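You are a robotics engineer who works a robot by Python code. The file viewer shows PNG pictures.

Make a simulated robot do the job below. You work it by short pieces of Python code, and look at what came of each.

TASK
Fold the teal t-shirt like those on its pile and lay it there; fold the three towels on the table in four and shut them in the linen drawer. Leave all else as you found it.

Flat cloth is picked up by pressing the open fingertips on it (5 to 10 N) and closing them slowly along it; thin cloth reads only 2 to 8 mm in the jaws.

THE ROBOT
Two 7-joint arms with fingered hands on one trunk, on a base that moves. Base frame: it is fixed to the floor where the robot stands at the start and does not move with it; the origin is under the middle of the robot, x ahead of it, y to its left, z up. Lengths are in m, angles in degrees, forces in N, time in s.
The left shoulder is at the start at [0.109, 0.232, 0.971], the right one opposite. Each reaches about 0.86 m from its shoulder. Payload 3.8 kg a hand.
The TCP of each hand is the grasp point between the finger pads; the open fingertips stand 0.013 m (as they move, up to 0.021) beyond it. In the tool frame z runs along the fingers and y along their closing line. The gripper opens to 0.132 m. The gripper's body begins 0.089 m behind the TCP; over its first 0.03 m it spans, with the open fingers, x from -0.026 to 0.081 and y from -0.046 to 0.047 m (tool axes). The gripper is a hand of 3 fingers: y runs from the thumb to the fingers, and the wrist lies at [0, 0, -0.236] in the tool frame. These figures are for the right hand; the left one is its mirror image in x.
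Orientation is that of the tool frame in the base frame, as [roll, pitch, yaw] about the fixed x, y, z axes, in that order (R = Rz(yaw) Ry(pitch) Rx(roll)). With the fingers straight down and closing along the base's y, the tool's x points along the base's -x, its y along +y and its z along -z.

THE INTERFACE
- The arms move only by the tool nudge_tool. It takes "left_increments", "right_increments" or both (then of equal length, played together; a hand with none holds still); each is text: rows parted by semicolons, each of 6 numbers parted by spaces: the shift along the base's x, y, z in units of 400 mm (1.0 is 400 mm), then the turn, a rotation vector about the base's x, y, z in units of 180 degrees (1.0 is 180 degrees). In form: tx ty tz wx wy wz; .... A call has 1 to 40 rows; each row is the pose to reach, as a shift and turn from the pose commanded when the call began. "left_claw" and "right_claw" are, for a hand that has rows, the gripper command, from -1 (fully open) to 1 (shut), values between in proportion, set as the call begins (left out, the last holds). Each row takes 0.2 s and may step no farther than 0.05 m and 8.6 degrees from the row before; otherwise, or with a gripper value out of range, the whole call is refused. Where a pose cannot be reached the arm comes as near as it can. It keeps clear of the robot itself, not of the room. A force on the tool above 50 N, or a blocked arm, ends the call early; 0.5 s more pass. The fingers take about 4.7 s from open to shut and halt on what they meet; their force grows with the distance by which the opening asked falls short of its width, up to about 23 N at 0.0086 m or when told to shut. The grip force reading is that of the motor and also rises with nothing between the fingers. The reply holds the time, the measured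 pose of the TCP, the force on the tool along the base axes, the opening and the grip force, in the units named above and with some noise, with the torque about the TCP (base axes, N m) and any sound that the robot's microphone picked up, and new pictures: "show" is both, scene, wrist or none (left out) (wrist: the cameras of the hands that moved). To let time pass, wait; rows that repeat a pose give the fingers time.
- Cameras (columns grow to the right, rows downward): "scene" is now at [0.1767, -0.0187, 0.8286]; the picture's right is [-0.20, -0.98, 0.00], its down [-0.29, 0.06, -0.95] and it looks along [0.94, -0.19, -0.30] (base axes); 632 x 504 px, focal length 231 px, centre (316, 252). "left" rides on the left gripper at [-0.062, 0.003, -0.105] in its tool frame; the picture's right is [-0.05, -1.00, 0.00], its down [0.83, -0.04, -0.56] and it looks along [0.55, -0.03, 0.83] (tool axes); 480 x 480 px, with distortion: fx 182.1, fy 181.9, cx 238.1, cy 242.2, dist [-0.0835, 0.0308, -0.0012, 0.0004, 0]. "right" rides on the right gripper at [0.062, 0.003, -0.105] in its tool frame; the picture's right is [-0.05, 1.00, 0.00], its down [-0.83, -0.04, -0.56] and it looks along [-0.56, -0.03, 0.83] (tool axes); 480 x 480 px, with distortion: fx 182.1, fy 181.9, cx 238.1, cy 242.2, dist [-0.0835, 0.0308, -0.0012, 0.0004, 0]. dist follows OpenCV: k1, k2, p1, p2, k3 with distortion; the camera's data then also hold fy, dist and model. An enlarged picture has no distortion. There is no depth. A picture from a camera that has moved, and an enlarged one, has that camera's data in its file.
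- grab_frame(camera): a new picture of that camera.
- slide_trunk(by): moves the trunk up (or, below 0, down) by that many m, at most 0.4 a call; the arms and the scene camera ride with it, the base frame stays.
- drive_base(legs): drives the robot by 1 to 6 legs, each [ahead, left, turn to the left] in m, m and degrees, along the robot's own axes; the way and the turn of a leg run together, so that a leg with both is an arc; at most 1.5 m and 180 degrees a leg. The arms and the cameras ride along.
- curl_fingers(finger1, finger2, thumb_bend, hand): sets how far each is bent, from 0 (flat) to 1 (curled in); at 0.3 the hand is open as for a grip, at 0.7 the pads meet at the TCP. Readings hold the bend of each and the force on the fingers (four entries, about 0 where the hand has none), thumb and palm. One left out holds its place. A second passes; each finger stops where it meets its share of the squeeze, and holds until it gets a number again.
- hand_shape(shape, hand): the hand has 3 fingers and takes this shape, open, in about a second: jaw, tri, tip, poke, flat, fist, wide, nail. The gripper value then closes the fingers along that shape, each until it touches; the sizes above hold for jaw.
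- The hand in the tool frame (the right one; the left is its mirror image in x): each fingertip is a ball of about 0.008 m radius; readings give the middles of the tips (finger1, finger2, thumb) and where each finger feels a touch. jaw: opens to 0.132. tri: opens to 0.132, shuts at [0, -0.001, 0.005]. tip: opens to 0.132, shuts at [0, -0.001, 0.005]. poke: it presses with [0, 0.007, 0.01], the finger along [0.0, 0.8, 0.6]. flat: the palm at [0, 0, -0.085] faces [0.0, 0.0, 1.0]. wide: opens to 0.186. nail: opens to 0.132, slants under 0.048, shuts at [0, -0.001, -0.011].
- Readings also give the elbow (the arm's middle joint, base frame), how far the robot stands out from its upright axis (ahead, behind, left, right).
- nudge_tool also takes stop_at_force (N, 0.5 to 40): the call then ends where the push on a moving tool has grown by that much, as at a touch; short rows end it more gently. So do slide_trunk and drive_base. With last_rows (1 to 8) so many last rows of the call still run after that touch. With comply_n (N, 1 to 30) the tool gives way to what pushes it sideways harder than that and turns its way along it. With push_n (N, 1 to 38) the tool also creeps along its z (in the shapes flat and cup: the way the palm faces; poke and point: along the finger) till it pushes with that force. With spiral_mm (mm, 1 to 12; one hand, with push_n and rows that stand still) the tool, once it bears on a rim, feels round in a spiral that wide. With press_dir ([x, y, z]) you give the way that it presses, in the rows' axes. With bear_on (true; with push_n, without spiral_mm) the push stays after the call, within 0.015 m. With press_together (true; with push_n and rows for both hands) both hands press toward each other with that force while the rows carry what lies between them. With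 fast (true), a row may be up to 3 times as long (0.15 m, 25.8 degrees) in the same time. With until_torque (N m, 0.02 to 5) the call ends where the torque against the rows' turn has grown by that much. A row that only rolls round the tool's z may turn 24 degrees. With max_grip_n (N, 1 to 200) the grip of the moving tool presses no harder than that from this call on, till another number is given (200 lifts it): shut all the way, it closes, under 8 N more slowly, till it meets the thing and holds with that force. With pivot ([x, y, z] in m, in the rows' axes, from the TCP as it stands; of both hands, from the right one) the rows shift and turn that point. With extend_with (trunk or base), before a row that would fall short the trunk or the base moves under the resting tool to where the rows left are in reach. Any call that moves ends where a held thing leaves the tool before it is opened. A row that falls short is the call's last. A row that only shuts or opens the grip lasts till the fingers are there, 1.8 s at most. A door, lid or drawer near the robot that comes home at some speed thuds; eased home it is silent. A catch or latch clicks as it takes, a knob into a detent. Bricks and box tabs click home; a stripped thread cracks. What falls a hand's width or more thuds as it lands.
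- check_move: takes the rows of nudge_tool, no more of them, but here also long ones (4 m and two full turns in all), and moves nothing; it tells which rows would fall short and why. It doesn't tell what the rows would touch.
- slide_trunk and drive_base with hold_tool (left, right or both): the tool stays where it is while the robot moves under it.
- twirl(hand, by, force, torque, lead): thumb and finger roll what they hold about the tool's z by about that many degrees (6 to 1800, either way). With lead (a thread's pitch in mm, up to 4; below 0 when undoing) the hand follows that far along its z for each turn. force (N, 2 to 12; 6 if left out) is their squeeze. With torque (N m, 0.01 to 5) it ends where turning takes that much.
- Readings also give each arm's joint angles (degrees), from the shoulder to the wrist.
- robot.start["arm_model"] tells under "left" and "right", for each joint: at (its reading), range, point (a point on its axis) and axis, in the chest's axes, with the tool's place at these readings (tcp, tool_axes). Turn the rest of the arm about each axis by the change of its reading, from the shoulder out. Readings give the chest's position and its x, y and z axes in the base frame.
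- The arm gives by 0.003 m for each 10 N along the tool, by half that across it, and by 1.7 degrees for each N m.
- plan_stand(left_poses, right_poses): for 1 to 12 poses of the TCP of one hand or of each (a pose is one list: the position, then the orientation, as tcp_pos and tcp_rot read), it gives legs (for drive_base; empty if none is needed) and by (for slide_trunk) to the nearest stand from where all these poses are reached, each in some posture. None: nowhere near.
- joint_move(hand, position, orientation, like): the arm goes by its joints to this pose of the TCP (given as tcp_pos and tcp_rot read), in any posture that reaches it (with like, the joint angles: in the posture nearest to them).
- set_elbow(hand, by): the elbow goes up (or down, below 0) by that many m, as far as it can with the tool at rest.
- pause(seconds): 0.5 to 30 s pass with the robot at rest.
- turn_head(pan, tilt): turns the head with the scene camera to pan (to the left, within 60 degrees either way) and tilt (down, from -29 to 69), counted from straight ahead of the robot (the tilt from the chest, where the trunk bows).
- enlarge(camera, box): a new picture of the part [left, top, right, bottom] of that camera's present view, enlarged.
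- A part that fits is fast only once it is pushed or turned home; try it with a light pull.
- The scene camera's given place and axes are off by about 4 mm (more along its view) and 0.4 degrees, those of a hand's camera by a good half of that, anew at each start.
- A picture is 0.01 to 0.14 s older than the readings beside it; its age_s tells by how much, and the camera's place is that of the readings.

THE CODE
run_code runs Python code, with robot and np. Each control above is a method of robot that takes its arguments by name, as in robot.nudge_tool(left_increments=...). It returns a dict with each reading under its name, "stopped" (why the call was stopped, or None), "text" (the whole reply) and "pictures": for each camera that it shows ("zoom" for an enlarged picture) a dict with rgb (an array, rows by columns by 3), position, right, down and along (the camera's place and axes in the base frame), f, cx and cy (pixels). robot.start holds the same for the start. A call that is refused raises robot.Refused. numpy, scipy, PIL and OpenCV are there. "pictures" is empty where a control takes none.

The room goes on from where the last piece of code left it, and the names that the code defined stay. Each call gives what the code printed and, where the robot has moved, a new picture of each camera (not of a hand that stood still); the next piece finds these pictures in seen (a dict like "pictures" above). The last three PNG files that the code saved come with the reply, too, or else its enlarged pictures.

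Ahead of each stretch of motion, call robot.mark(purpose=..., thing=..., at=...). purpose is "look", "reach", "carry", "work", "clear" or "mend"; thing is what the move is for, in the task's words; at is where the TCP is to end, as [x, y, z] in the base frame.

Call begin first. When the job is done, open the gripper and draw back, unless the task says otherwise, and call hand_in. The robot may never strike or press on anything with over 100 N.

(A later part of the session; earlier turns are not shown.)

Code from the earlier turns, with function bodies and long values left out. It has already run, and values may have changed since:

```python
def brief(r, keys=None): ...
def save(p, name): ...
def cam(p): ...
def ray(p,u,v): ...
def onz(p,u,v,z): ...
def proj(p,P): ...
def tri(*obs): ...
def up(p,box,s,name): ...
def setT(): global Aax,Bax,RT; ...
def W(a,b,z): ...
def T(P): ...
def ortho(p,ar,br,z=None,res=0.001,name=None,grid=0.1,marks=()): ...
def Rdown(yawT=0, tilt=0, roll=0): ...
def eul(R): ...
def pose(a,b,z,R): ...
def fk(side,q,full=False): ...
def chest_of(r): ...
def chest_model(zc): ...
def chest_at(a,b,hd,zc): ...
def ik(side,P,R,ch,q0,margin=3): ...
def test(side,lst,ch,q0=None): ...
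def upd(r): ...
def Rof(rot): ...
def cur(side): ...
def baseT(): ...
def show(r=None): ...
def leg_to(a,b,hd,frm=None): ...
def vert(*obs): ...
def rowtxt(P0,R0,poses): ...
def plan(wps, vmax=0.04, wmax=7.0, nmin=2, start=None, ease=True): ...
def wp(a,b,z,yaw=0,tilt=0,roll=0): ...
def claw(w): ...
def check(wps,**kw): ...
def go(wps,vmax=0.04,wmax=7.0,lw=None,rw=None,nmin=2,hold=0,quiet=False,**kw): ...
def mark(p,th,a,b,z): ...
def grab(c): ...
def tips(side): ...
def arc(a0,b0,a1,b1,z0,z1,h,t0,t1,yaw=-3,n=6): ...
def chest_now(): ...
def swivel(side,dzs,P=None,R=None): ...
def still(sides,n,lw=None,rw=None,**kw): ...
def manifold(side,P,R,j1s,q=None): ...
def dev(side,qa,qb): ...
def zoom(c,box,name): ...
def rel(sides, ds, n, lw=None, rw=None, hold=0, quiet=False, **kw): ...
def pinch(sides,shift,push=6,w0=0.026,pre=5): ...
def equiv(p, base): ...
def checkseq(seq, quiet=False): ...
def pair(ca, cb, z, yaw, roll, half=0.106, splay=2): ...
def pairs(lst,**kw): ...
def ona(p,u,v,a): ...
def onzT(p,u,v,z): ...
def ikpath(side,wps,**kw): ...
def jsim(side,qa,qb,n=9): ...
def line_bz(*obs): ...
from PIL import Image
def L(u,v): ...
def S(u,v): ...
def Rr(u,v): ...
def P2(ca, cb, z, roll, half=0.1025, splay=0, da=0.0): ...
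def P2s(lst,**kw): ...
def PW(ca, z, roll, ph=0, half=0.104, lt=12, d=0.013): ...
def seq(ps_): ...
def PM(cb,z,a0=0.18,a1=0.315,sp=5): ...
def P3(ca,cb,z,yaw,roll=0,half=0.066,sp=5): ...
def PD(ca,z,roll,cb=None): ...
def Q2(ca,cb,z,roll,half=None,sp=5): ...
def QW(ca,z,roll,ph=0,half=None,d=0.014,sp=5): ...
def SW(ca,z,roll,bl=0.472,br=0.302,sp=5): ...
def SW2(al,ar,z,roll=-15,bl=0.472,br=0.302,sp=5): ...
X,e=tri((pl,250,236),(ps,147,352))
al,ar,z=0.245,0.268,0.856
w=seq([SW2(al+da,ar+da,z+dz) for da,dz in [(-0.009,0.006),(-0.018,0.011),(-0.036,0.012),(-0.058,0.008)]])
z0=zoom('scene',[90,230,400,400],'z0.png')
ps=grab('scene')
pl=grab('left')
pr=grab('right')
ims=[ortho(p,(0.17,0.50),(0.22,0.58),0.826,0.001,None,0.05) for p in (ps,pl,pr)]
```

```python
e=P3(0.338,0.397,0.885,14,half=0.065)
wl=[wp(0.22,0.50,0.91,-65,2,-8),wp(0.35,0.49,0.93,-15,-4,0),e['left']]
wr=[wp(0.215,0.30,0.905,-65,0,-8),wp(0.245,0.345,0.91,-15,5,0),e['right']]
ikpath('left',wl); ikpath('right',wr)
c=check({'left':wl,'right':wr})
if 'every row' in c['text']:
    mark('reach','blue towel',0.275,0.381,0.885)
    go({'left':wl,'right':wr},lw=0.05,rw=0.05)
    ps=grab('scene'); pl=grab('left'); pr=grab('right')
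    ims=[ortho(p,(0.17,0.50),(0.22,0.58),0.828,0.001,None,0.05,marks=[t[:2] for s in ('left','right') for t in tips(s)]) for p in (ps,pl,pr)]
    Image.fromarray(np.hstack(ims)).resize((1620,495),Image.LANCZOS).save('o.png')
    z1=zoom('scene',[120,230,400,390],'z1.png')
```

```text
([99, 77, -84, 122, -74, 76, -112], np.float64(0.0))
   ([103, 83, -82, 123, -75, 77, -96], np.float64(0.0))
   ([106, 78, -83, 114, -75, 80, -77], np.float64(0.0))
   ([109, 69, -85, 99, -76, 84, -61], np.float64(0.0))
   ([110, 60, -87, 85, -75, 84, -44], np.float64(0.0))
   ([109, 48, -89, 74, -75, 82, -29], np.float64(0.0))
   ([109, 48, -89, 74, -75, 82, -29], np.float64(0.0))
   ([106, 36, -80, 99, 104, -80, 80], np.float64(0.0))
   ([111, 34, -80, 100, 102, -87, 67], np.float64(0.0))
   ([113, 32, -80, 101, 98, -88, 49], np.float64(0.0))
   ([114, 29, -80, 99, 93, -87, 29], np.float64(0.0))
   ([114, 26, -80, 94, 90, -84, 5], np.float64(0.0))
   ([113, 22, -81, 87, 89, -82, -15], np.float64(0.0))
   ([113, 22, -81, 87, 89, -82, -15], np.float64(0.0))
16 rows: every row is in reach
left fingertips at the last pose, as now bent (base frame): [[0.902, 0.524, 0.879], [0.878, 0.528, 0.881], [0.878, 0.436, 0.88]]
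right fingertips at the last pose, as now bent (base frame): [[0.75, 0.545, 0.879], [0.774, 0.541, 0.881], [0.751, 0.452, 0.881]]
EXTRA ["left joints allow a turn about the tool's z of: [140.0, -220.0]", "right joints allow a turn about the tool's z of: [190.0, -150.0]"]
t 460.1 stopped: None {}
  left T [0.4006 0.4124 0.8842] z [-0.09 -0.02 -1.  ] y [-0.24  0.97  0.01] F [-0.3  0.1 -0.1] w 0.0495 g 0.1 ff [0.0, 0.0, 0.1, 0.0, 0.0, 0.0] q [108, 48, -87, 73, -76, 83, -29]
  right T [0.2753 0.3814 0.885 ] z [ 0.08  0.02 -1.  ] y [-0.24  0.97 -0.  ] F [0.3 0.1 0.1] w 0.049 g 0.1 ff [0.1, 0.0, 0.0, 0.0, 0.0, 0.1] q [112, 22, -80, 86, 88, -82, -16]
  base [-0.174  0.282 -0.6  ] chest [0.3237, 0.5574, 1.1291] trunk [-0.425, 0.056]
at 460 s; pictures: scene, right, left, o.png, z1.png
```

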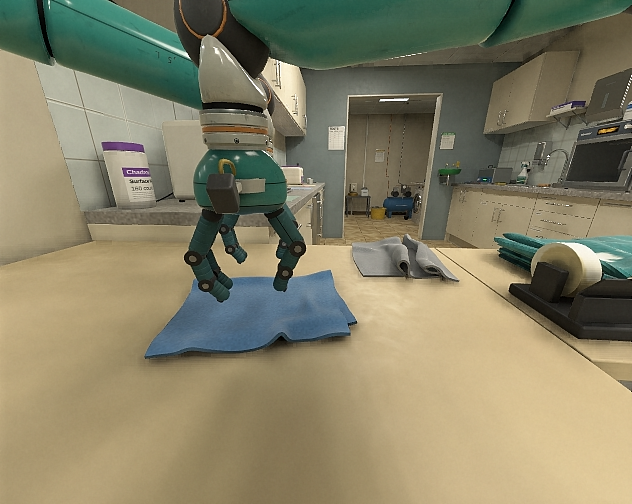

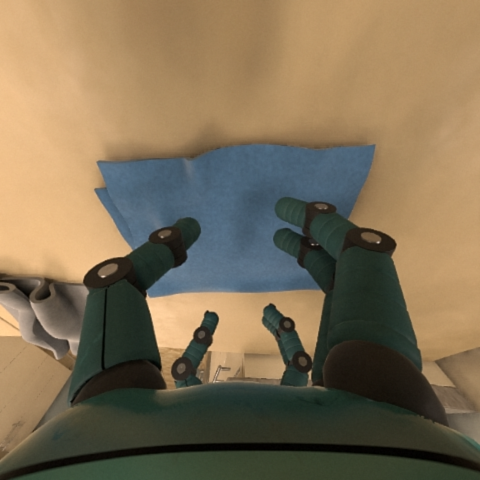

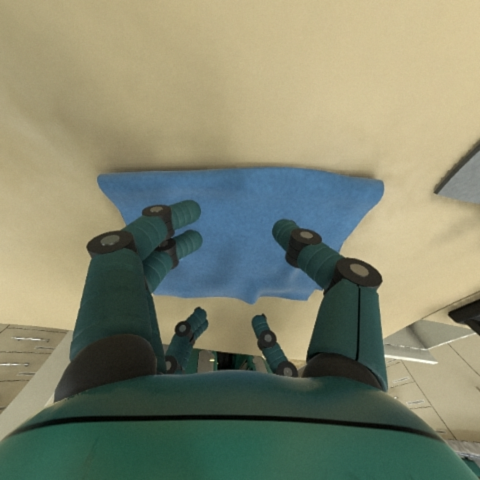

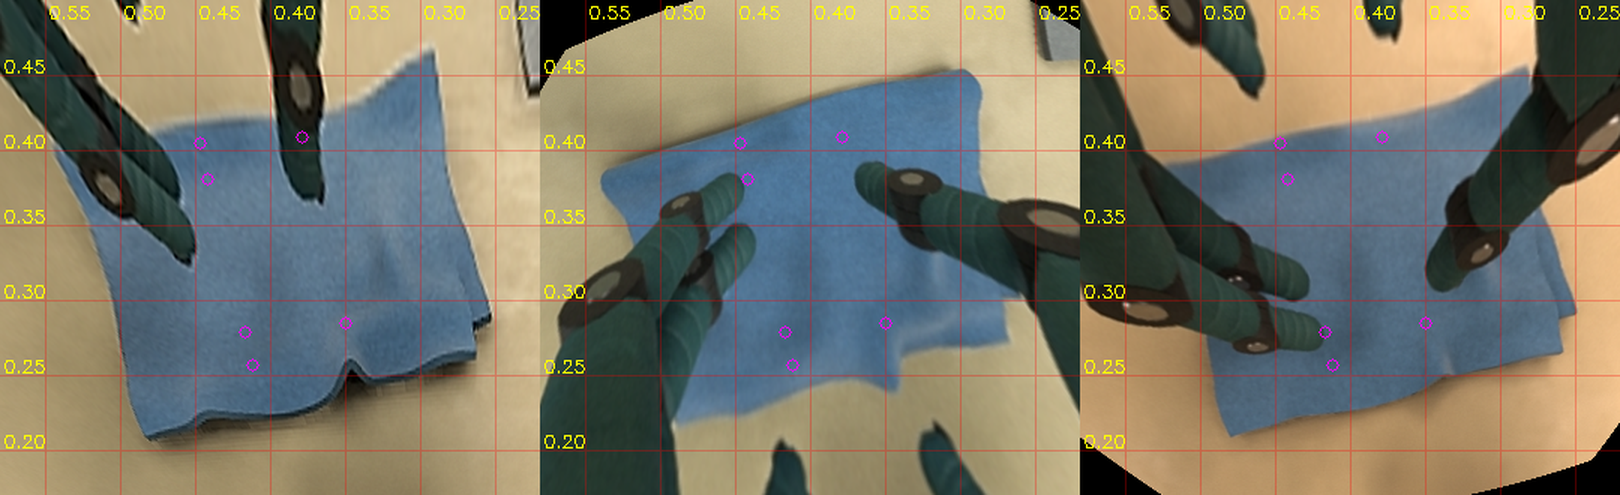

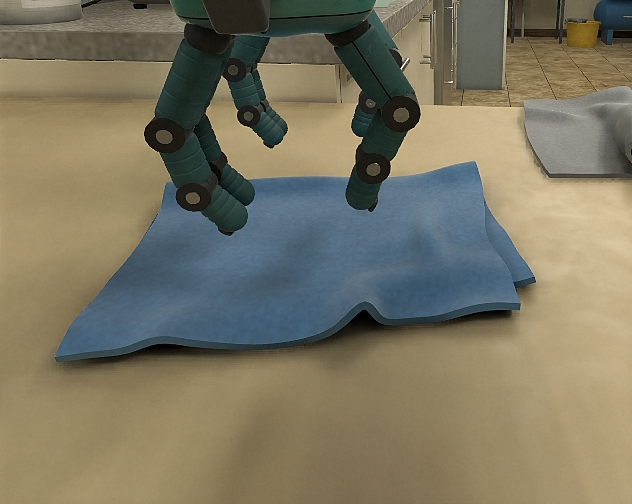

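```python
e=P3(0.338,0.3925,0.843,14,half=0.064)
mark('reach','blue towel',0.276,0.377,0.838)
go({s:[e[s]] for s in e},vmax=0.025,quiet=True)
mark('work','blue towel',0.276,0.377,0.835)
pinch(['left','right'],{},w0=0.05)
z1=zoom('scene',[120,230,400,390],'z1.png')
```

```text
EXTRA ["left joints allow a turn about the tool's z of: [140.0, -220.0]", "right joints allow a turn about the tool's z of: [190.0, -150.0]"]
EXTRA ['left_mean force: [-0.58, 0.49, 3.25]', 'right_mean force: [0.55, 0.16, 2.39]']
EXTRA ['left_mean force: [-1.09, 0.5, 5.59]', 'right_mean force: [2.04, 0.56, 5.9]']
t 467.7 stopped: None {}
  left T [0.3993 0.4078 0.8376] z [-0.08 -0.02 -1.  ] y [-0.24  0.97 -0.  ] F [-0.8 -0.4  5.9] w 0.007 g 22.7 ff [0.0, 0.0, 0.0, 0.1, 0.0, 0.0] q [104, 46, -88, 73, -79, 78, -28]
  right T [0.2767 0.3778 0.8365] z [ 0.09  0.03 -1.  ] y [-0.25  0.97  0.  ] F [1.5 1.4 6.1] w 0.0053 g 22.9 ff [0.1, 0.0, 0.0, 0.0, 0.0, 0.0] q [108, 21, -84, 86, 84, -78, -15]
  base [-0.174  0.282 -0.6  ] chest [0.3234, 0.5574, 1.1287] trunk [-0.425, 0.056]
at 468 s; pictures: scene, right, left, z1.png
```

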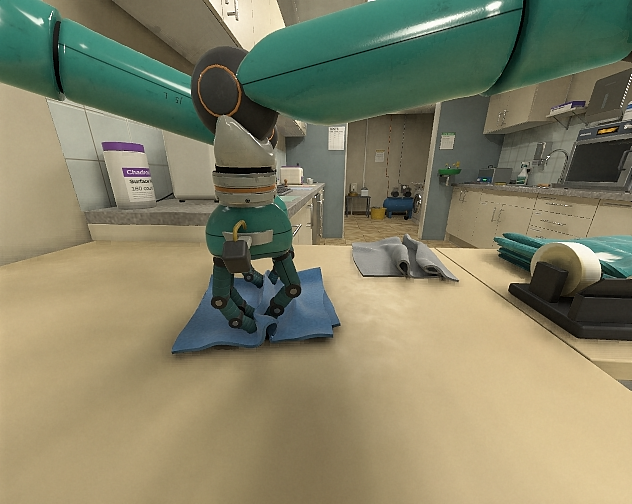

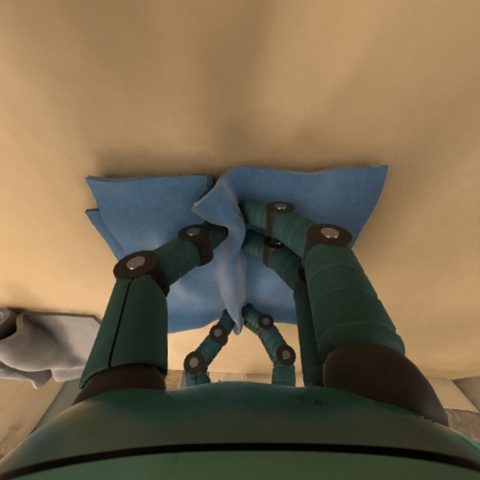

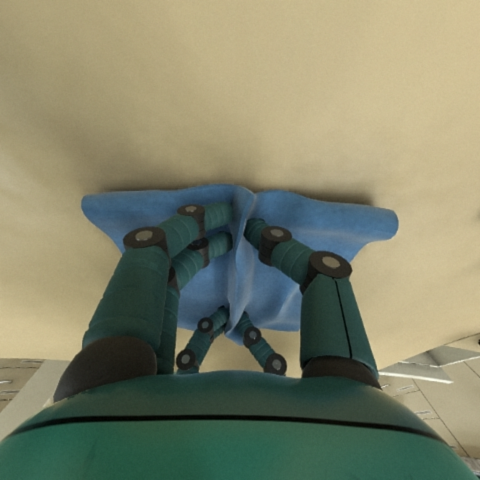

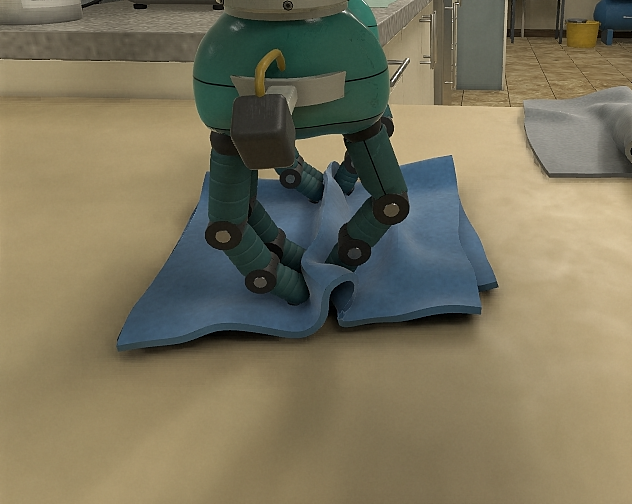

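```python
w=seq([P3(0.338,0.3925,0.90,14,half=0.064),P3(0.33,0.385,0.975,18,half=0.064),P3(0.295,0.30,1.04,54,5,half=0.064),P3(0.262,0.20,1.06,90,12,half=0.064)])
c=check(w,vmax=0.035,wmax=6)
if 'every row' in c['text']:
    mark('carry','blue towel',0.262,0.136,1.06)
    go(w,vmax=0.035,wmax=6)
    z1=zoom('scene',[300,110,600,330],'z1.png')
```

```text
17 rows: every row is in reach
left fingertips at the last pose, as now bent (base frame): [[0.698, 0.407, 1.049], [0.69, 0.385, 1.051], [0.714, 0.388, 1.055]]
right fingertips at the last pose, as now bent (base frame): [[0.643, 0.265, 1.049], [0.652, 0.288, 1.05], [0.667, 0.269, 1.056]]
EXTRA ["left joints allow a turn about the tool's z of: [260.0, -100.0]", "right joints allow a turn about the tool's z of: [280.0, -70.0]"]
t 471.6 stopped: None {}
  left T [0.2619 0.2631 1.0567] z [ 0.21 -0.1  -0.97] y [-0.98  0.   -0.21] F [-0.2 -4.5  0.3] w 0.0061 g 23.0 ff [0.1, 0.0, 0.0, 0.1, 0.0, 0.0] q [136, 48, -86, 108, -73, 77, 88]
  right T [0.2608 0.1355 1.0567] z [ 0.2   0.08 -0.98] y [-0.98 -0.   -0.21] F [ 0.3  4.8 -0.3] w 0.0053 g 22.6 ff [0.1, 0.0, 0.1, 0.0, 0.0, 0.0] q [110, 70, -58, 121, 101, -94, -103]
  base [-0.174  0.282 -0.6  ] chest [0.324, 0.5572, 1.1285] trunk [-0.425, 0.056]
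at 472 s; pictures: scene, right, left, z1.png
```

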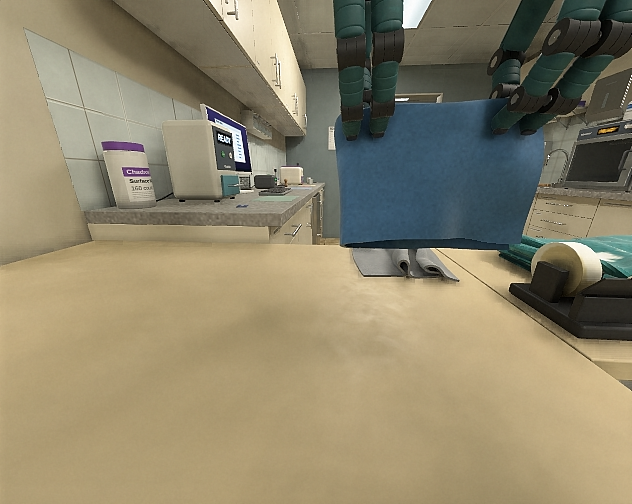

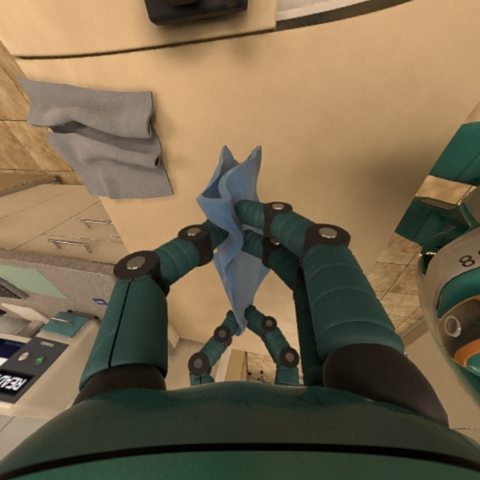

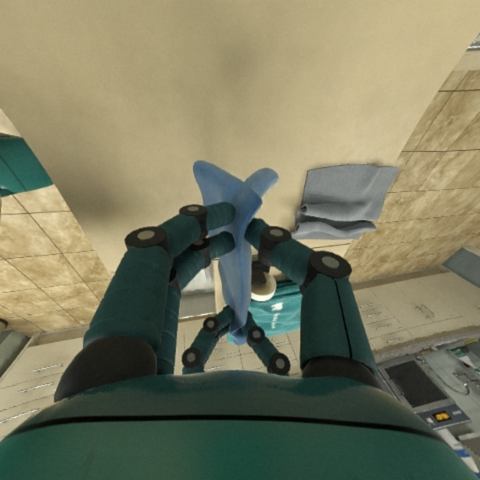

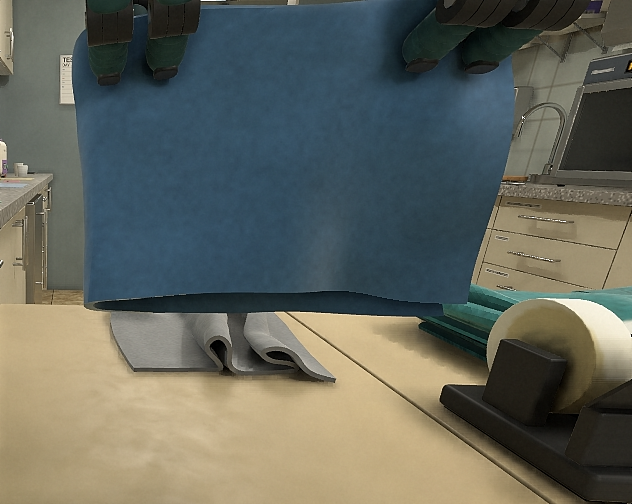

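```python
ps=grab('scene'); pl=grab('left'); pr=grab('right')
X,e=tri((pl,196,161),(ps,341,245)); print('L near',T(X).round(3),e)
X,e=tri((pr,260,146),(ps,521,243)); print('R near',T(X).round(3),e)
mark('carry','blue towel',0.14,-0.26,1.06)
a0,b0,h0=baseT(); l1=leg_to(-0.28,0.17,0)
r=upd(robot.drive_base(legs=[l1,[-0.014,-0.278,0]])); show(r)
r=upd(robot.turn_head(pan=-15,tilt=35))
ps=grab('scene'); pl=grab('left'); pr=grab('right')
z0=zoom('scene',[215,255,385,365],'z0.png'); z1=zoom('left',[140,110,340,310],'z1.png')
```

```text
L near [0.239 0.279 0.946] [0.0012, 0.0012]
R near [0.258 0.103 0.947] [0.0003, 0.0003]
t 476.6 stopped: None {}
  left T [ 0.1371 -0.1234  1.0567] z [ 0.2  -0.09 -0.97] y [-0.98 -0.   -0.2 ] F [ 0.1 -4.6  0.1] w 0.0061 g 22.5 ff [0.0, 0.0, 0.0, 0.0, 0.0, 0.0] q [136, 48, -86, 108, -73, 77, 88]
  right T [ 0.136  -0.2506  1.0567] z [ 0.2   0.08 -0.98] y [-0.98 -0.   -0.21] F [ 0.   4.8 -0.1] w 0.0053 g 22.8 ff [0.0, 0.0, 0.1, 0.1, 0.1, 0.0] q [110, 70, -58, 121, 101, -94, -103]
  base [-0.298 -0.106 -0.8  ] chest [0.067, 0.243, 1.1284] trunk [-0.425, 0.056]
at 478 s; pictures: scene, right, left, z0.png, z1.png
```

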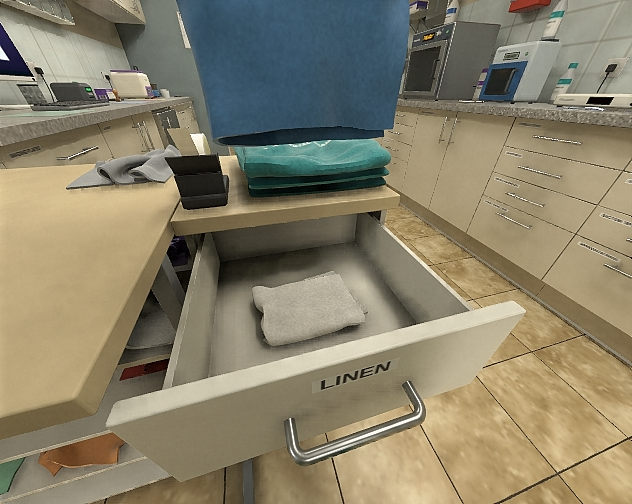

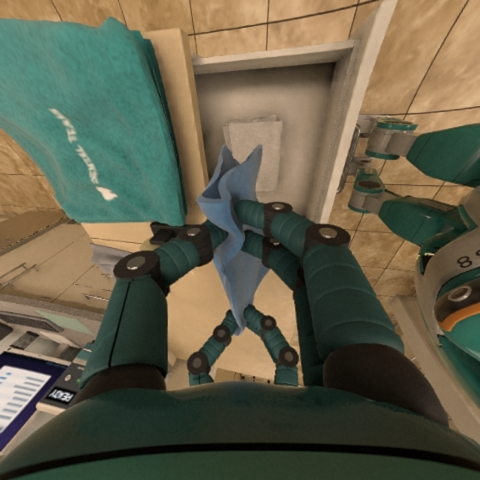

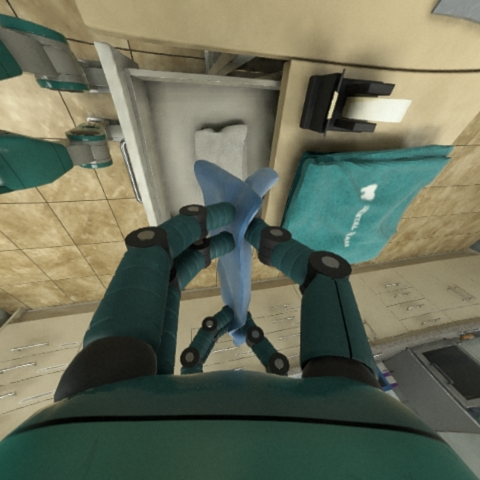

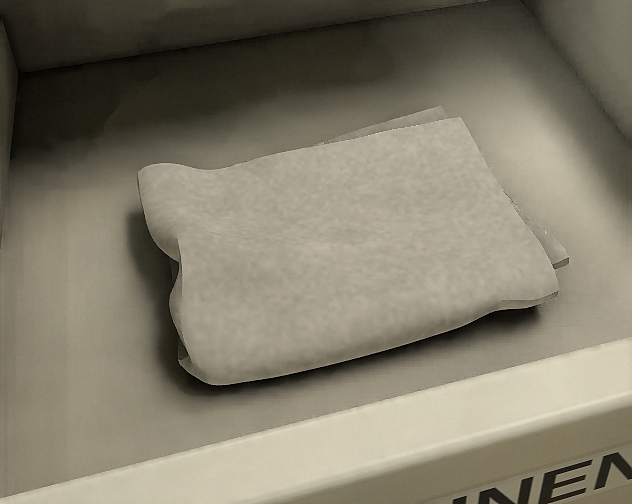

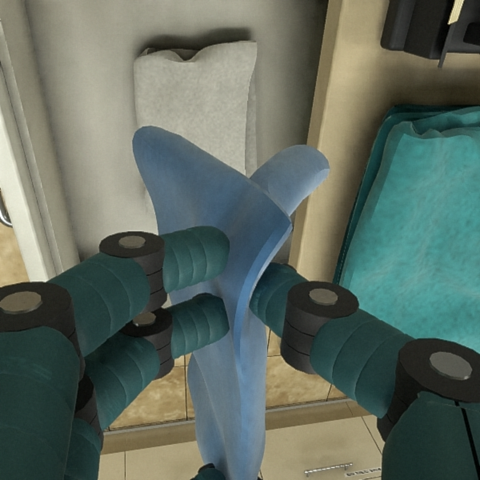

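```python
z2=zoom('right',[200,95,310,205],'z2.png')
for n,o in [('far-left',((z0,138,173),(z1,257,42))),('near-left',((z0,195,365),(z1,137,62))),('notch',((z0,180,240),(z1,190,60))),('far-right',((z0,460,118),(pr,230,123))),('near-right',((z0,557,293),(pr,282,122))),('panel R',((ps,526,311),(pr,398,0))),('counter R',((ps,400,195),(pr,181,29)))]:
    X,e=tri(*o); print(n,T(X).round(3),e)
print('counter edge',[onzT(pl,u,v,0.82).round(3) for u,v in [(290,62),(281,130)]])
print('panel inner top',[onzT(ps,u,v,0.785).round(3) for u,v in [(116,402),(300,355),(513,301)]])
```

```text
far-left [ 0.237 -0.099  0.669] [0.0008, 0.0008]
near-left [ 0.117 -0.118  0.669] [0.0013, 0.0013]
notch [ 0.167 -0.116  0.687] [0.0021, 0.0021]
far-right [ 0.236 -0.28   0.665] [0.0035, 0.0035]
near-right [ 0.114 -0.281  0.661] [0.0016, 0.0016]
panel R [-0.005 -0.403  0.782] [0.0008, 0.0008]
counter R [ 0.257 -0.402  0.818] [0.0022, 0.0022]
counter edge [array([ 0.254, -0.003,  0.82 ]), array([ 0.258, -0.089,  0.82 ])]
panel inner top [array([ 0.01 , -0.005,  0.785]), array([ 0.01 , -0.149,  0.785]), array([ 0.009, -0.397,  0.785])]
at 478 s; pictures: z2.png
```

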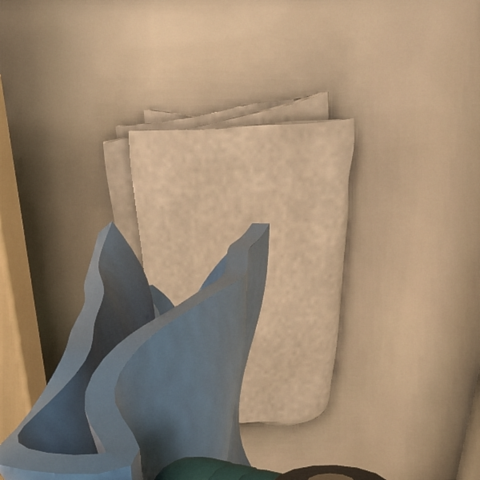

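```python
DB=-0.19
def PD(ca,z,roll,cb=None): return P3(ca,DB if cb is None else cb,z,90,roll,half=0.0625)
w1=seq([PD(0.145,0.94,14),PD(0.155,0.865,24),PD(0.19,0.818,36),PD(0.226,0.80,43)])
w2=seq([PD(0.218,0.785,43),PD(0.187,0.777,42),PD(0.162,0.763,38)])
w3=seq([PD(0.14,0.735,32),PD(0.127,0.70,26)])
c=check({s:w1[s]+w2[s]+w3[s] for s in w1},vmax=0.03)
if 'every row' in c['text']:
    mark('carry','blue towel',0.127,DB-0.0625,0.70)
    go(w1,vmax=0.035,quiet=True)
    go(w2,vmax=0.018,wmax=4)
    z0=zoom('scene',[225,230,385,335],'z0.png')
    z1=zoom('left',[150,125,300,275],'z1.png'); z2=zoom('right',[180,115,330,265],'z2.png')
```

```text
16 rows: every row is in reach
left fingertips at the last pose, as now bent (base frame): [[0.432, 0.092, 0.692], [0.424, 0.07, 0.693], [0.445, 0.074, 0.702]]
right fingertips at the last pose, as now bent (base frame): [[0.381, -0.048, 0.693], [0.388, -0.025, 0.693], [0.4, -0.043, 0.702]]
EXTRA ["left joints allow a turn about the tool's z of: [340.0, -80.0]", "right joints allow a turn about the tool's z of: [280.0, -140.0]"]
EXTRA ["left joints allow a turn about the tool's z of: [350.0, -80.0]", "right joints allow a turn about the tool's z of: [270.0, -150.0]"]
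t 481.8 stopped: None {}
  left T [ 0.1613 -0.1276  0.7621] z [ 0.61 -0.09 -0.78] y [-0.79  0.   -0.62] F [ 0.1 -1.9  0.8] w 0.0063 g 22.9 ff [0.0, 0.0, 0.0, 0.0, 0.1, 0.0] q [108, 26, -112, 114, -145, 74, 131]
  right T [ 0.1626 -0.2524  0.7627] z [ 0.62  0.09 -0.78] y [-0.79 -0.   -0.62] F [0.4 2.5 0.2] w 0.0051 g 23.1 ff [0.0, 0.0, 0.1, 0.1, 0.0, 0.0] q [71, 60, -81, 130, 18, -74, -83]
  base [-0.298 -0.106 -0.8  ] chest [0.0669, 0.2433, 1.1286] trunk [-0.425, 0.056]
at 482 s; pictures: scene, right, left, z0.png, z1.png, z2.png
```

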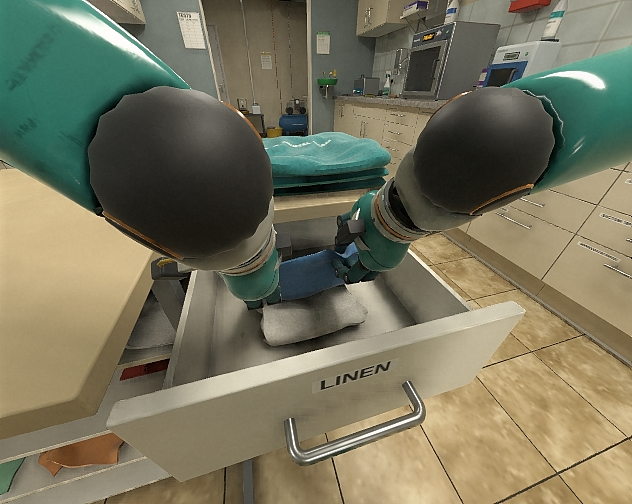

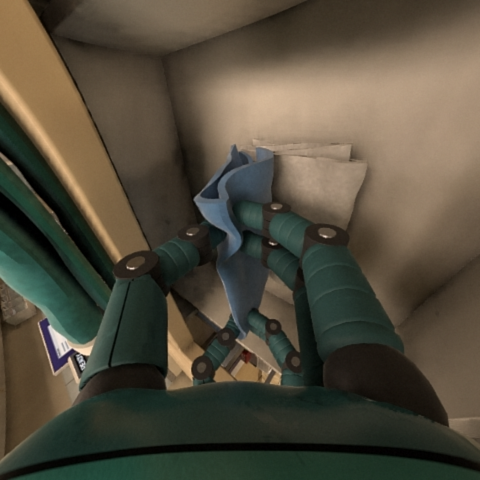

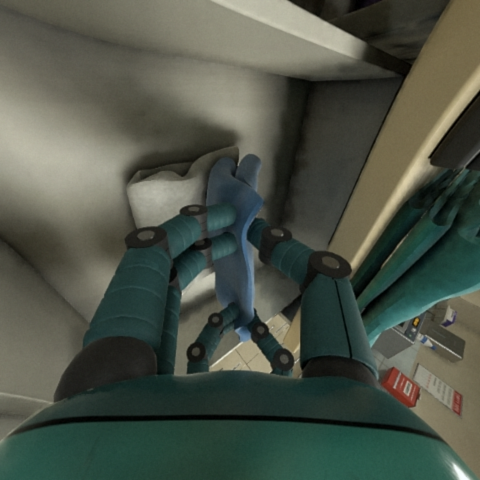

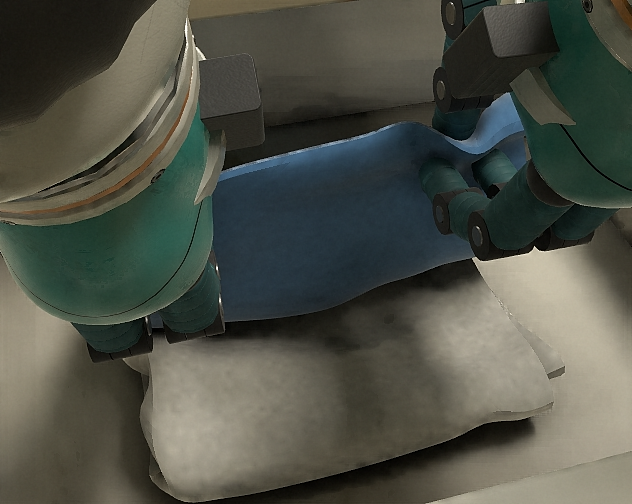

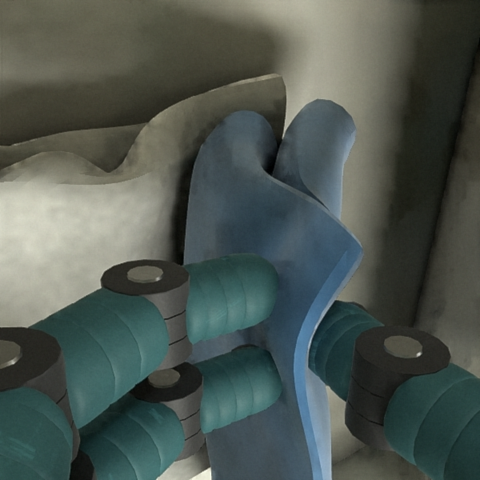

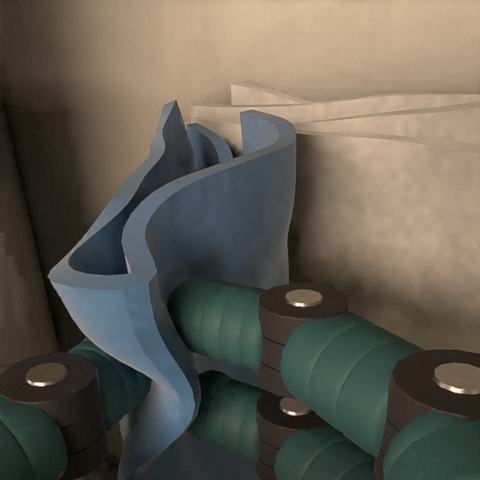

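```python
w3=seq([PD(0.138,0.735,31),PD(0.123,0.700,24)])
go(w3,vmax=0.018,wmax=4)
z1=zoom('left',[170,110,370,310],'z1.png'); z2=zoom('right',[110,110,310,310],'z2.png')
```

```text
EXTRA ["left joints allow a turn about the tool's z of: [350.0, -90.0]", "right joints allow a turn about the tool's z of: [290.0, -150.0]"]
t 483.5 stopped: None {}
  left T [ 0.1234 -0.1268  0.7008] z [ 0.41 -0.09 -0.91] y [-0.91  0.   -0.41] F [ 0.4 -2.1  1. ] w 0.0061 g 22.6 ff [0.0, 0.1, 0.0, 0.1, 0.0, 0.0] q [104, 26, -112, 108, -137, 62, 126]
  right T [ 0.1228 -0.2521  0.6998] z [ 0.4   0.09 -0.91] y [-0.91  0.01 -0.41] F [0.4 2.4 0.7] w 0.0049 g 22.9 ff [0.0, 0.0, 0.0, 0.0, 0.0, 0.1] q [69, 57, -83, 124, 30, -69, -86]
  base [-0.298 -0.106 -0.8  ] chest [0.0665, 0.2435, 1.1292] trunk [-0.425, 0.056]
at 483 s; pictures: scene, right, left, z1.png, z2.png
```

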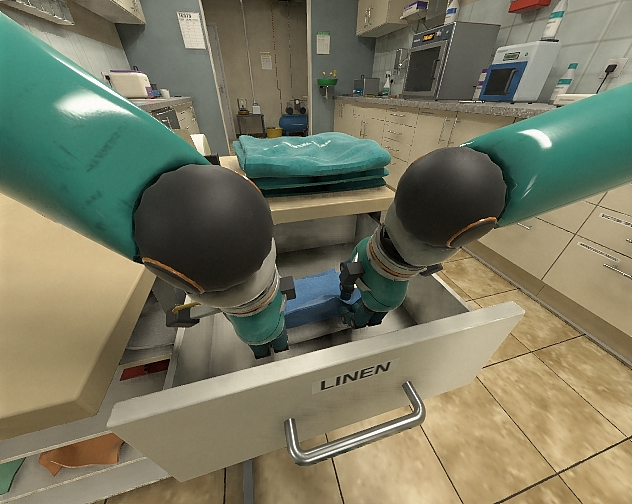

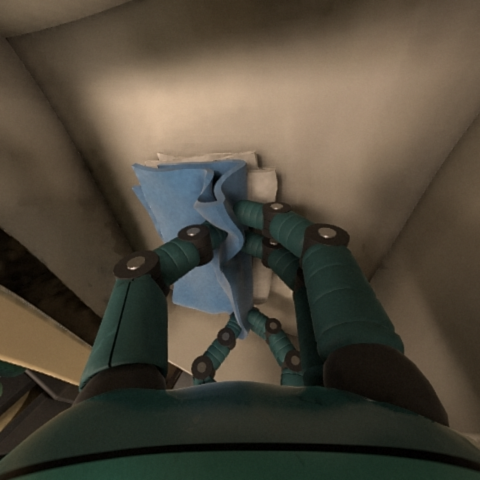

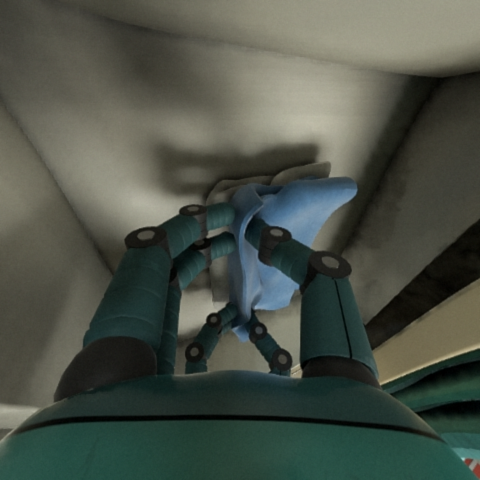

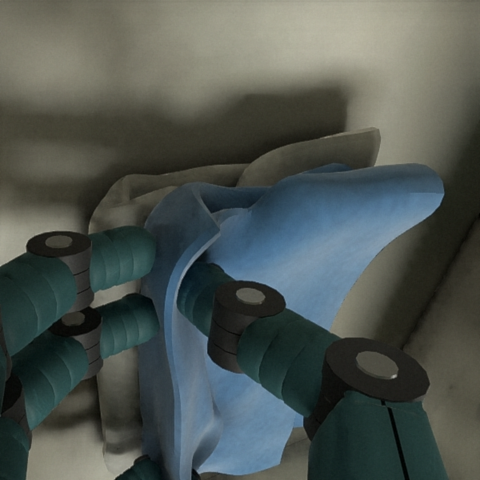

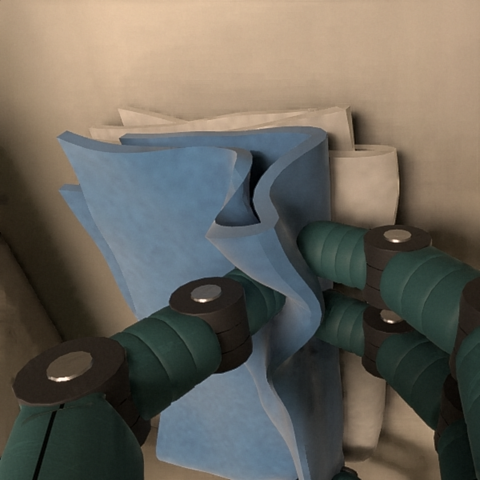

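```python
go(seq([PD(0.108,0.690,20)]),vmax=0.012,wmax=3)
mark('clear','blue towel',0.12,DB-0.08,0.90)
go(seq([PD(0.105,0.696,17)]),nmin=4,lw=0.030,rw=0.030,quiet=True)
w=seq([P3(0.088,DB,0.71,90,9,half=0.064),P3(0.085,DB,0.75,90,6,half=0.066),P3(0.10,DB,0.82,90,6,half=0.072),P3(0.12,DB,0.89,90,6,half=0.08,sp=2)])
go(w,vmax=0.025)
ps=grab('scene'); pl=grab('left'); pr=grab('right')
z0=zoom('scene',[215,245,385,365],'z0.png'); z1=zoom('left',[170,110,330,270],'z1.png'); z2=zoom('right',[150,110,310,270],'z2.png')
```

```text
EXTRA ["left joints allow a turn about the tool's z of: [340.0, -100.0]", "right joints allow a turn about the tool's z of: [300.0, -140.0]"]
t 484.4 stopped: None {}
  left T [ 0.1079 -0.1281  0.6904] z [ 0.34 -0.09 -0.94] y [-0.94 -0.   -0.34] F [ 0.7 -2.   2.1] w 0.006 g 23.6 ff [0.1, 0.1, 0.0, 0.1, 0.0, 0.1] q [102, 25, -112, 108, -134, 61, 125]
  right T [ 0.1081 -0.2527  0.6906] z [ 0.34  0.09 -0.93] y [-0.94  0.   -0.35] F [0.5 1.7 1.1] w 0.0049 g 23.0 ff [0.0, 0.0, 0.1, 0.0, 0.1, 0.1] q [69, 57, -84, 123, 33, -68, -87]
  base [-0.298 -0.106 -0.8  ] chest [0.0666, 0.2434, 1.1292] trunk [-0.425, 0.056]
EXTRA ["left joints allow a turn about the tool's z of: [340.0, -100.0]", "right joints allow a turn about the tool's z of: [320.0, -140.0]"]
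EXTRA ["left joints allow a turn about the tool's z of: [310.0, -110.0]", "right joints allow a turn about the tool's z of: [300.0, -120.0]", 'stopped in row 4 (right hand): the held thing left the tool; the commanded pose is now the measured one']
t 486.9 stopped: stopped in row 4 (right hand): the held thing left the tool; the commanded pose is now the measured one {}
  left T [ 0.0854 -0.1251  0.7457] z [ 0.11 -0.09 -0.99] y [-0.99  0.   -0.11] F [-0.4  0.1  0.1] w 0.0301 g 0.0 ff [0.1, 0.0, 0.1, 0.0, 0.0, 0.1] q [110, 32, -107, 111, -109, 56, 110]
  right T [ 0.0847 -0.2562  0.7441] z [ 0.12  0.09 -0.99] y [-0.99 -0.   -0.12] F [0.4 0.5 0.3] w 0.0287 g 0.2 ff [0.0, 0.0, 0.0, 0.1, 0.0, 0.1] q [78, 62, -81, 126, 60, -70, -94]
  base [-0.298 -0.106 -0.8  ] chest [0.0668, 0.2433, 1.1279] trunk [-0.425, 0.057]
at 487 s; pictures: scene, right, left, z0.png, z1.png, z2.png
```

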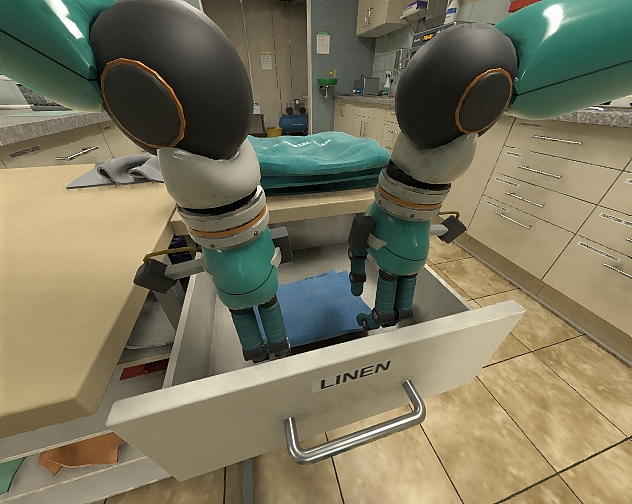

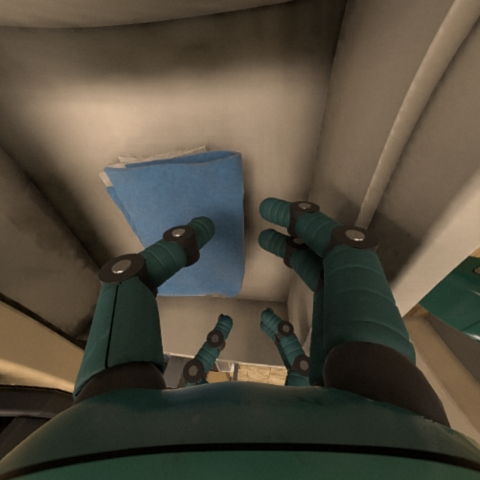

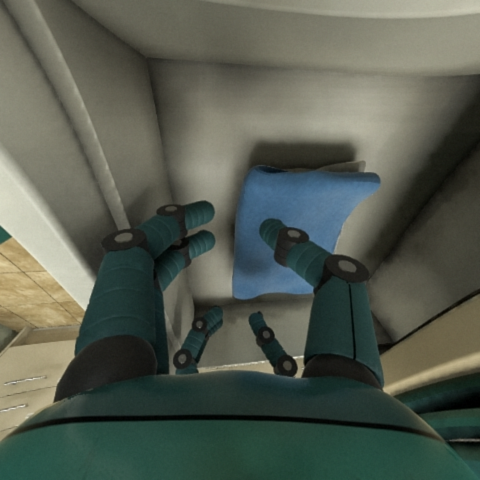

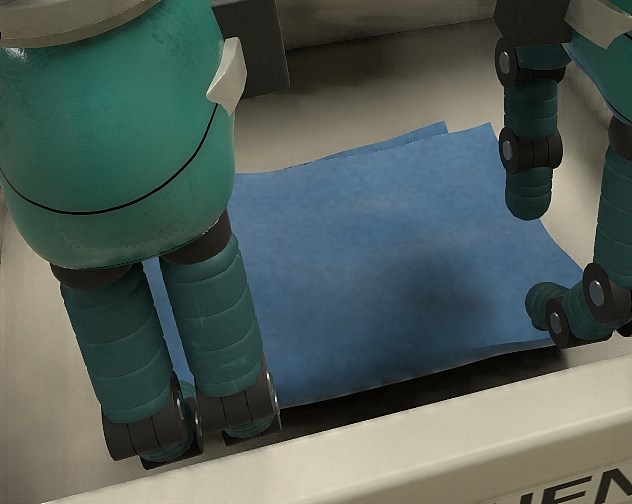

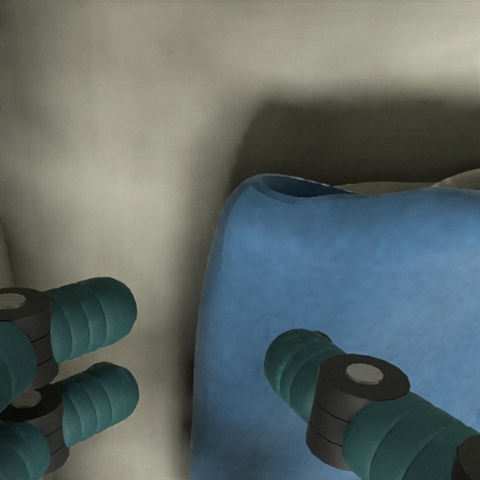

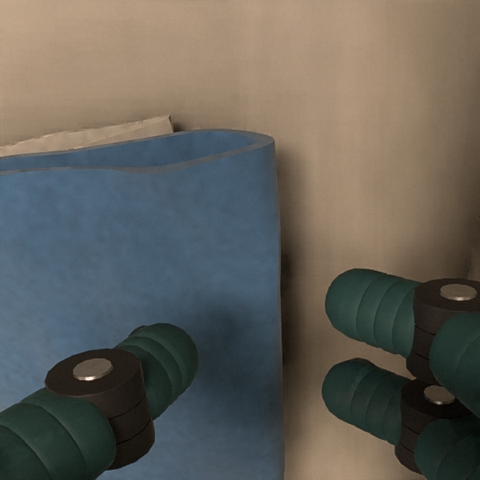

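```python
BB=(-0.165,0.33,0)
el=equiv(wp(0.33,0.45,1.03,0,-5),BB); er=equiv(wp(0.455,0.205,1.02,0,5),BB)
print(T(el[0]),T(er[0]))
wl=[wp(0.10,-0.12,0.83,90,-4,-6),wp(0.115,-0.10,0.92,70,-2,-5),wp(0.15,-0.05,1.0,35,-3,0),el]
wr=[wp(0.10,-0.262,0.83,90,4,-6),wp(0.13,-0.28,0.92,70,2,-5),wp(0.21,-0.27,1.0,35,3,0),er]
c=check({'left':wl,'right':wr})
if 'every row' in c['text']:
    mark('reach','grey towel',0.455,0.205,1.02)
    go({'left':wl,'right':wr},lw=0.03,rw=0.03)
    ps=grab('scene'); pl=grab('left'); pr=grab('right')
    z0=zoom('scene',[225,245,395,365],'z0.png')
    ims=[ortho(p,(0.0,0.34),(-0.38,-0.03),0.685,0.001,None,0.05) for p in (ps,pr)]
    Image.fromarray(np.hstack(ims)).save('o.png')
```

```text
[0.19850185 0.00666125 1.03      ] [ 0.32006893 -0.24006014  1.02      ]
16 rows: every row is in reach
left fingertips at the last pose, as now bent (base frame): [[0.567, 0.194, 1.024], [0.545, 0.203, 1.026], [0.539, 0.155, 1.026]]
right fingertips at the last pose, as now bent (base frame): [[0.569, -0.071, 1.014], [0.591, -0.081, 1.016], [0.562, -0.119, 1.016]]
EXTRA ["left joints allow a turn about the tool's z of: [140.0, -230.0]", "right joints allow a turn about the tool's z of: [210.0, -120.0]"]
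t 490.5 stopped: None {}
  left T [0.1982 0.007  1.0298] z [-0.09  0.   -1.  ] y [0.01 1.   0.  ] F [ 0.2 -0.1  0.3] w 0.0301 g 0.0 ff [0.1, 0.1, 0.0, 0.0, 0.1, 0.1] q [122, 56, -82, 91, -67, 94, -29]
  right T [ 0.3197 -0.2405  1.0198] z [ 0.09  0.   -1.  ] y [0.01 1.   0.  ] F [ 0.1  0.7 -0.2] w 0.0291 g 0.1 ff [0.0, 0.0, 0.1, 0.0, 0.0, 0.0] q [114, 46, -71, 66, 93, -96, -44]
  base [-0.298 -0.106 -0.8  ] chest [0.0668, 0.2433, 1.128] trunk [-0.425, 0.057]
at 490 s; pictures: scene, right, left, z0.png, o.png
```

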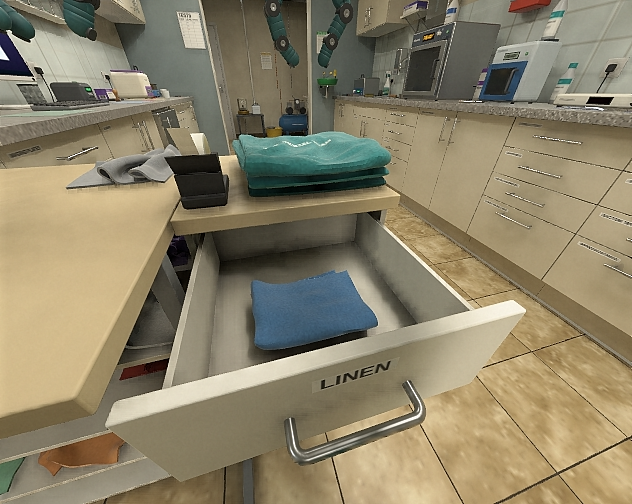

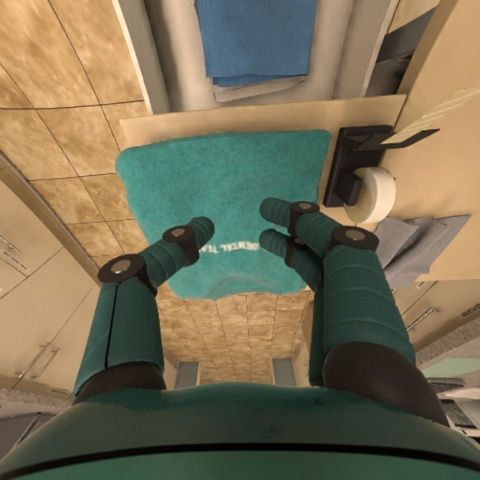

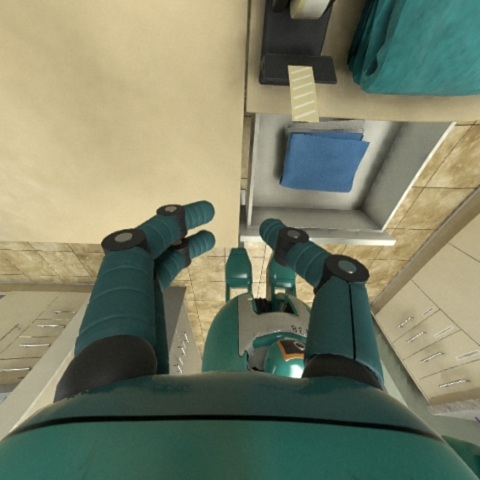

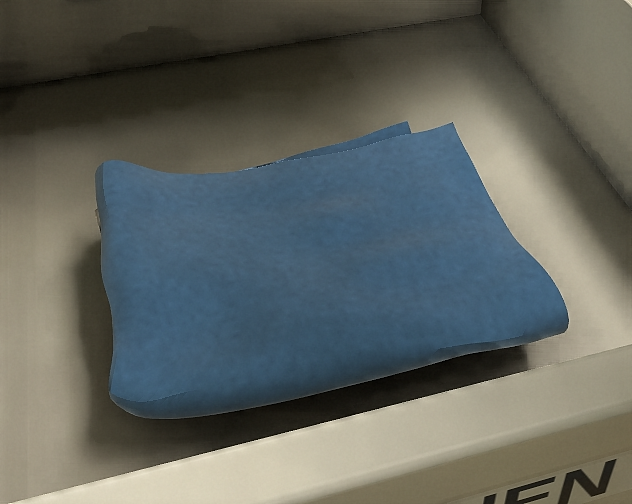

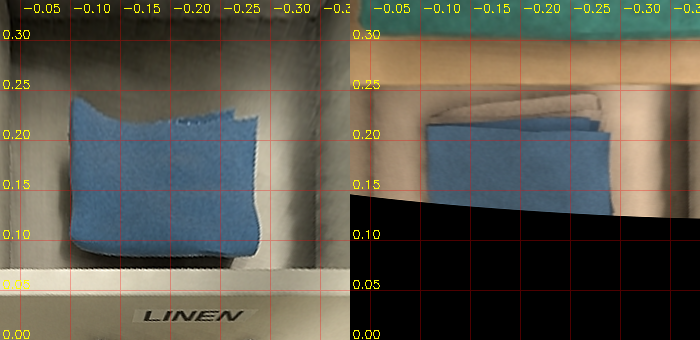

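```python
z1=zoom('left',[250,20,360,140],'z1.png'); z2=zoom('right',[330,70,480,220],'z2.png'); z0=zoom('scene',[140,100,260,220],'z0.png')
X,e=tri((pl,305,121),(pr,475,89)); print(T(X).round(3),e)
X,e=tri((pl,300,67),(pr,385,143)); print(T(X).round(3),e)
```

```text
[ 0.257 -0.049  0.935] [0.0017, 0.0017]
[ 0.301 -0.052  0.871] [0.0013, 0.0013]
at 490 s; pictures: z1.png, z2.png, z0.png
```

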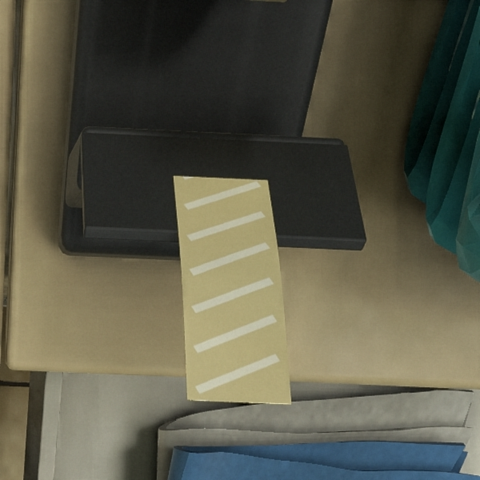

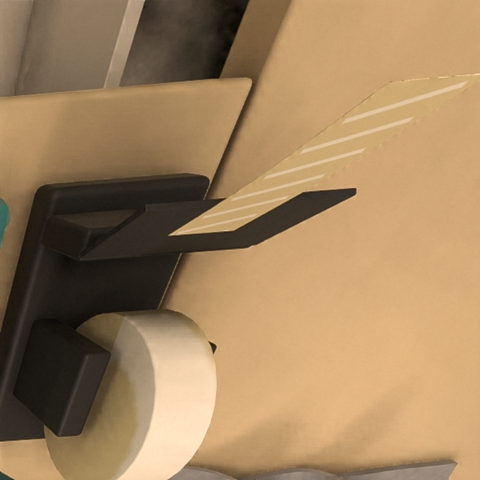

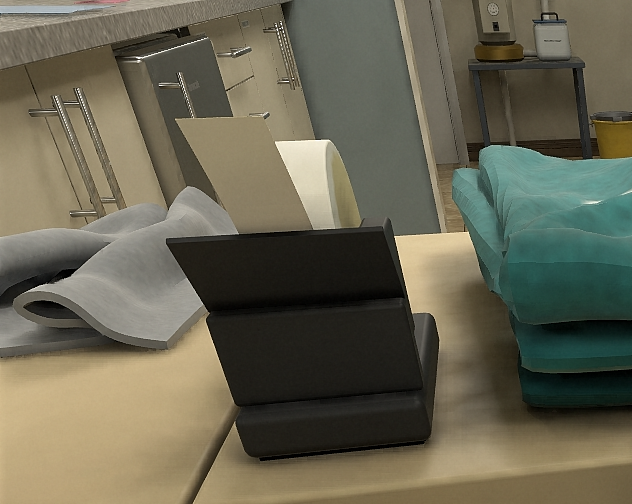

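```python
mark('reach','grey towel',0.455,0.205,1.02)
l1=leg_to(-0.28,0.17,0)
r=upd(robot.drive_base(legs=[l1,[0.115,0.15,0]])); show(r)
r=upd(robot.turn_head(pan=0,tilt=18))
ps=grab('scene'); pl=grab('left'); pr=grab('right')
ims=[ortho(p,(0.38,0.74),(-0.02,0.30),0.824,0.001,None,0.05) for p in (ps,pl,pr)]
Image.fromarray(np.hstack(ims)).resize((1440,540),Image.LANCZOS).save('o.png')
z0=zoom('scene',[340,210,490,310],'z0.png')
```

```text
t 495.1 stopped: None {}
  left T [0.3238 0.4388 1.0302] z [-0.09  0.   -1.  ] y [-0.01  1.    0.  ] F [-0.3 -0.1  0. ] w 0.0301 g 0.1 ff [0.0, 0.1, 0.1, 0.1, 0.0, 0.0] q [122, 56, -82, 91, -67, 94, -29]
  right T [0.4503 0.1946 1.0203] z [ 0.09  0.   -1.  ] y [-0.01  1.    0.  ] F [0.4 0.3 0.2] w 0.0291 g 0.0 ff [0.1, 0.0, 0.0, 0.0, 0.0, 0.0] q [114, 46, -71, 67, 93, -96, -44]
  base [-0.167  0.316  0.8  ] chest [0.3399, 0.589, 1.1281] trunk [-0.425, 0.057]
at 496 s; pictures: scene, right, left, o.png, z0.png
```

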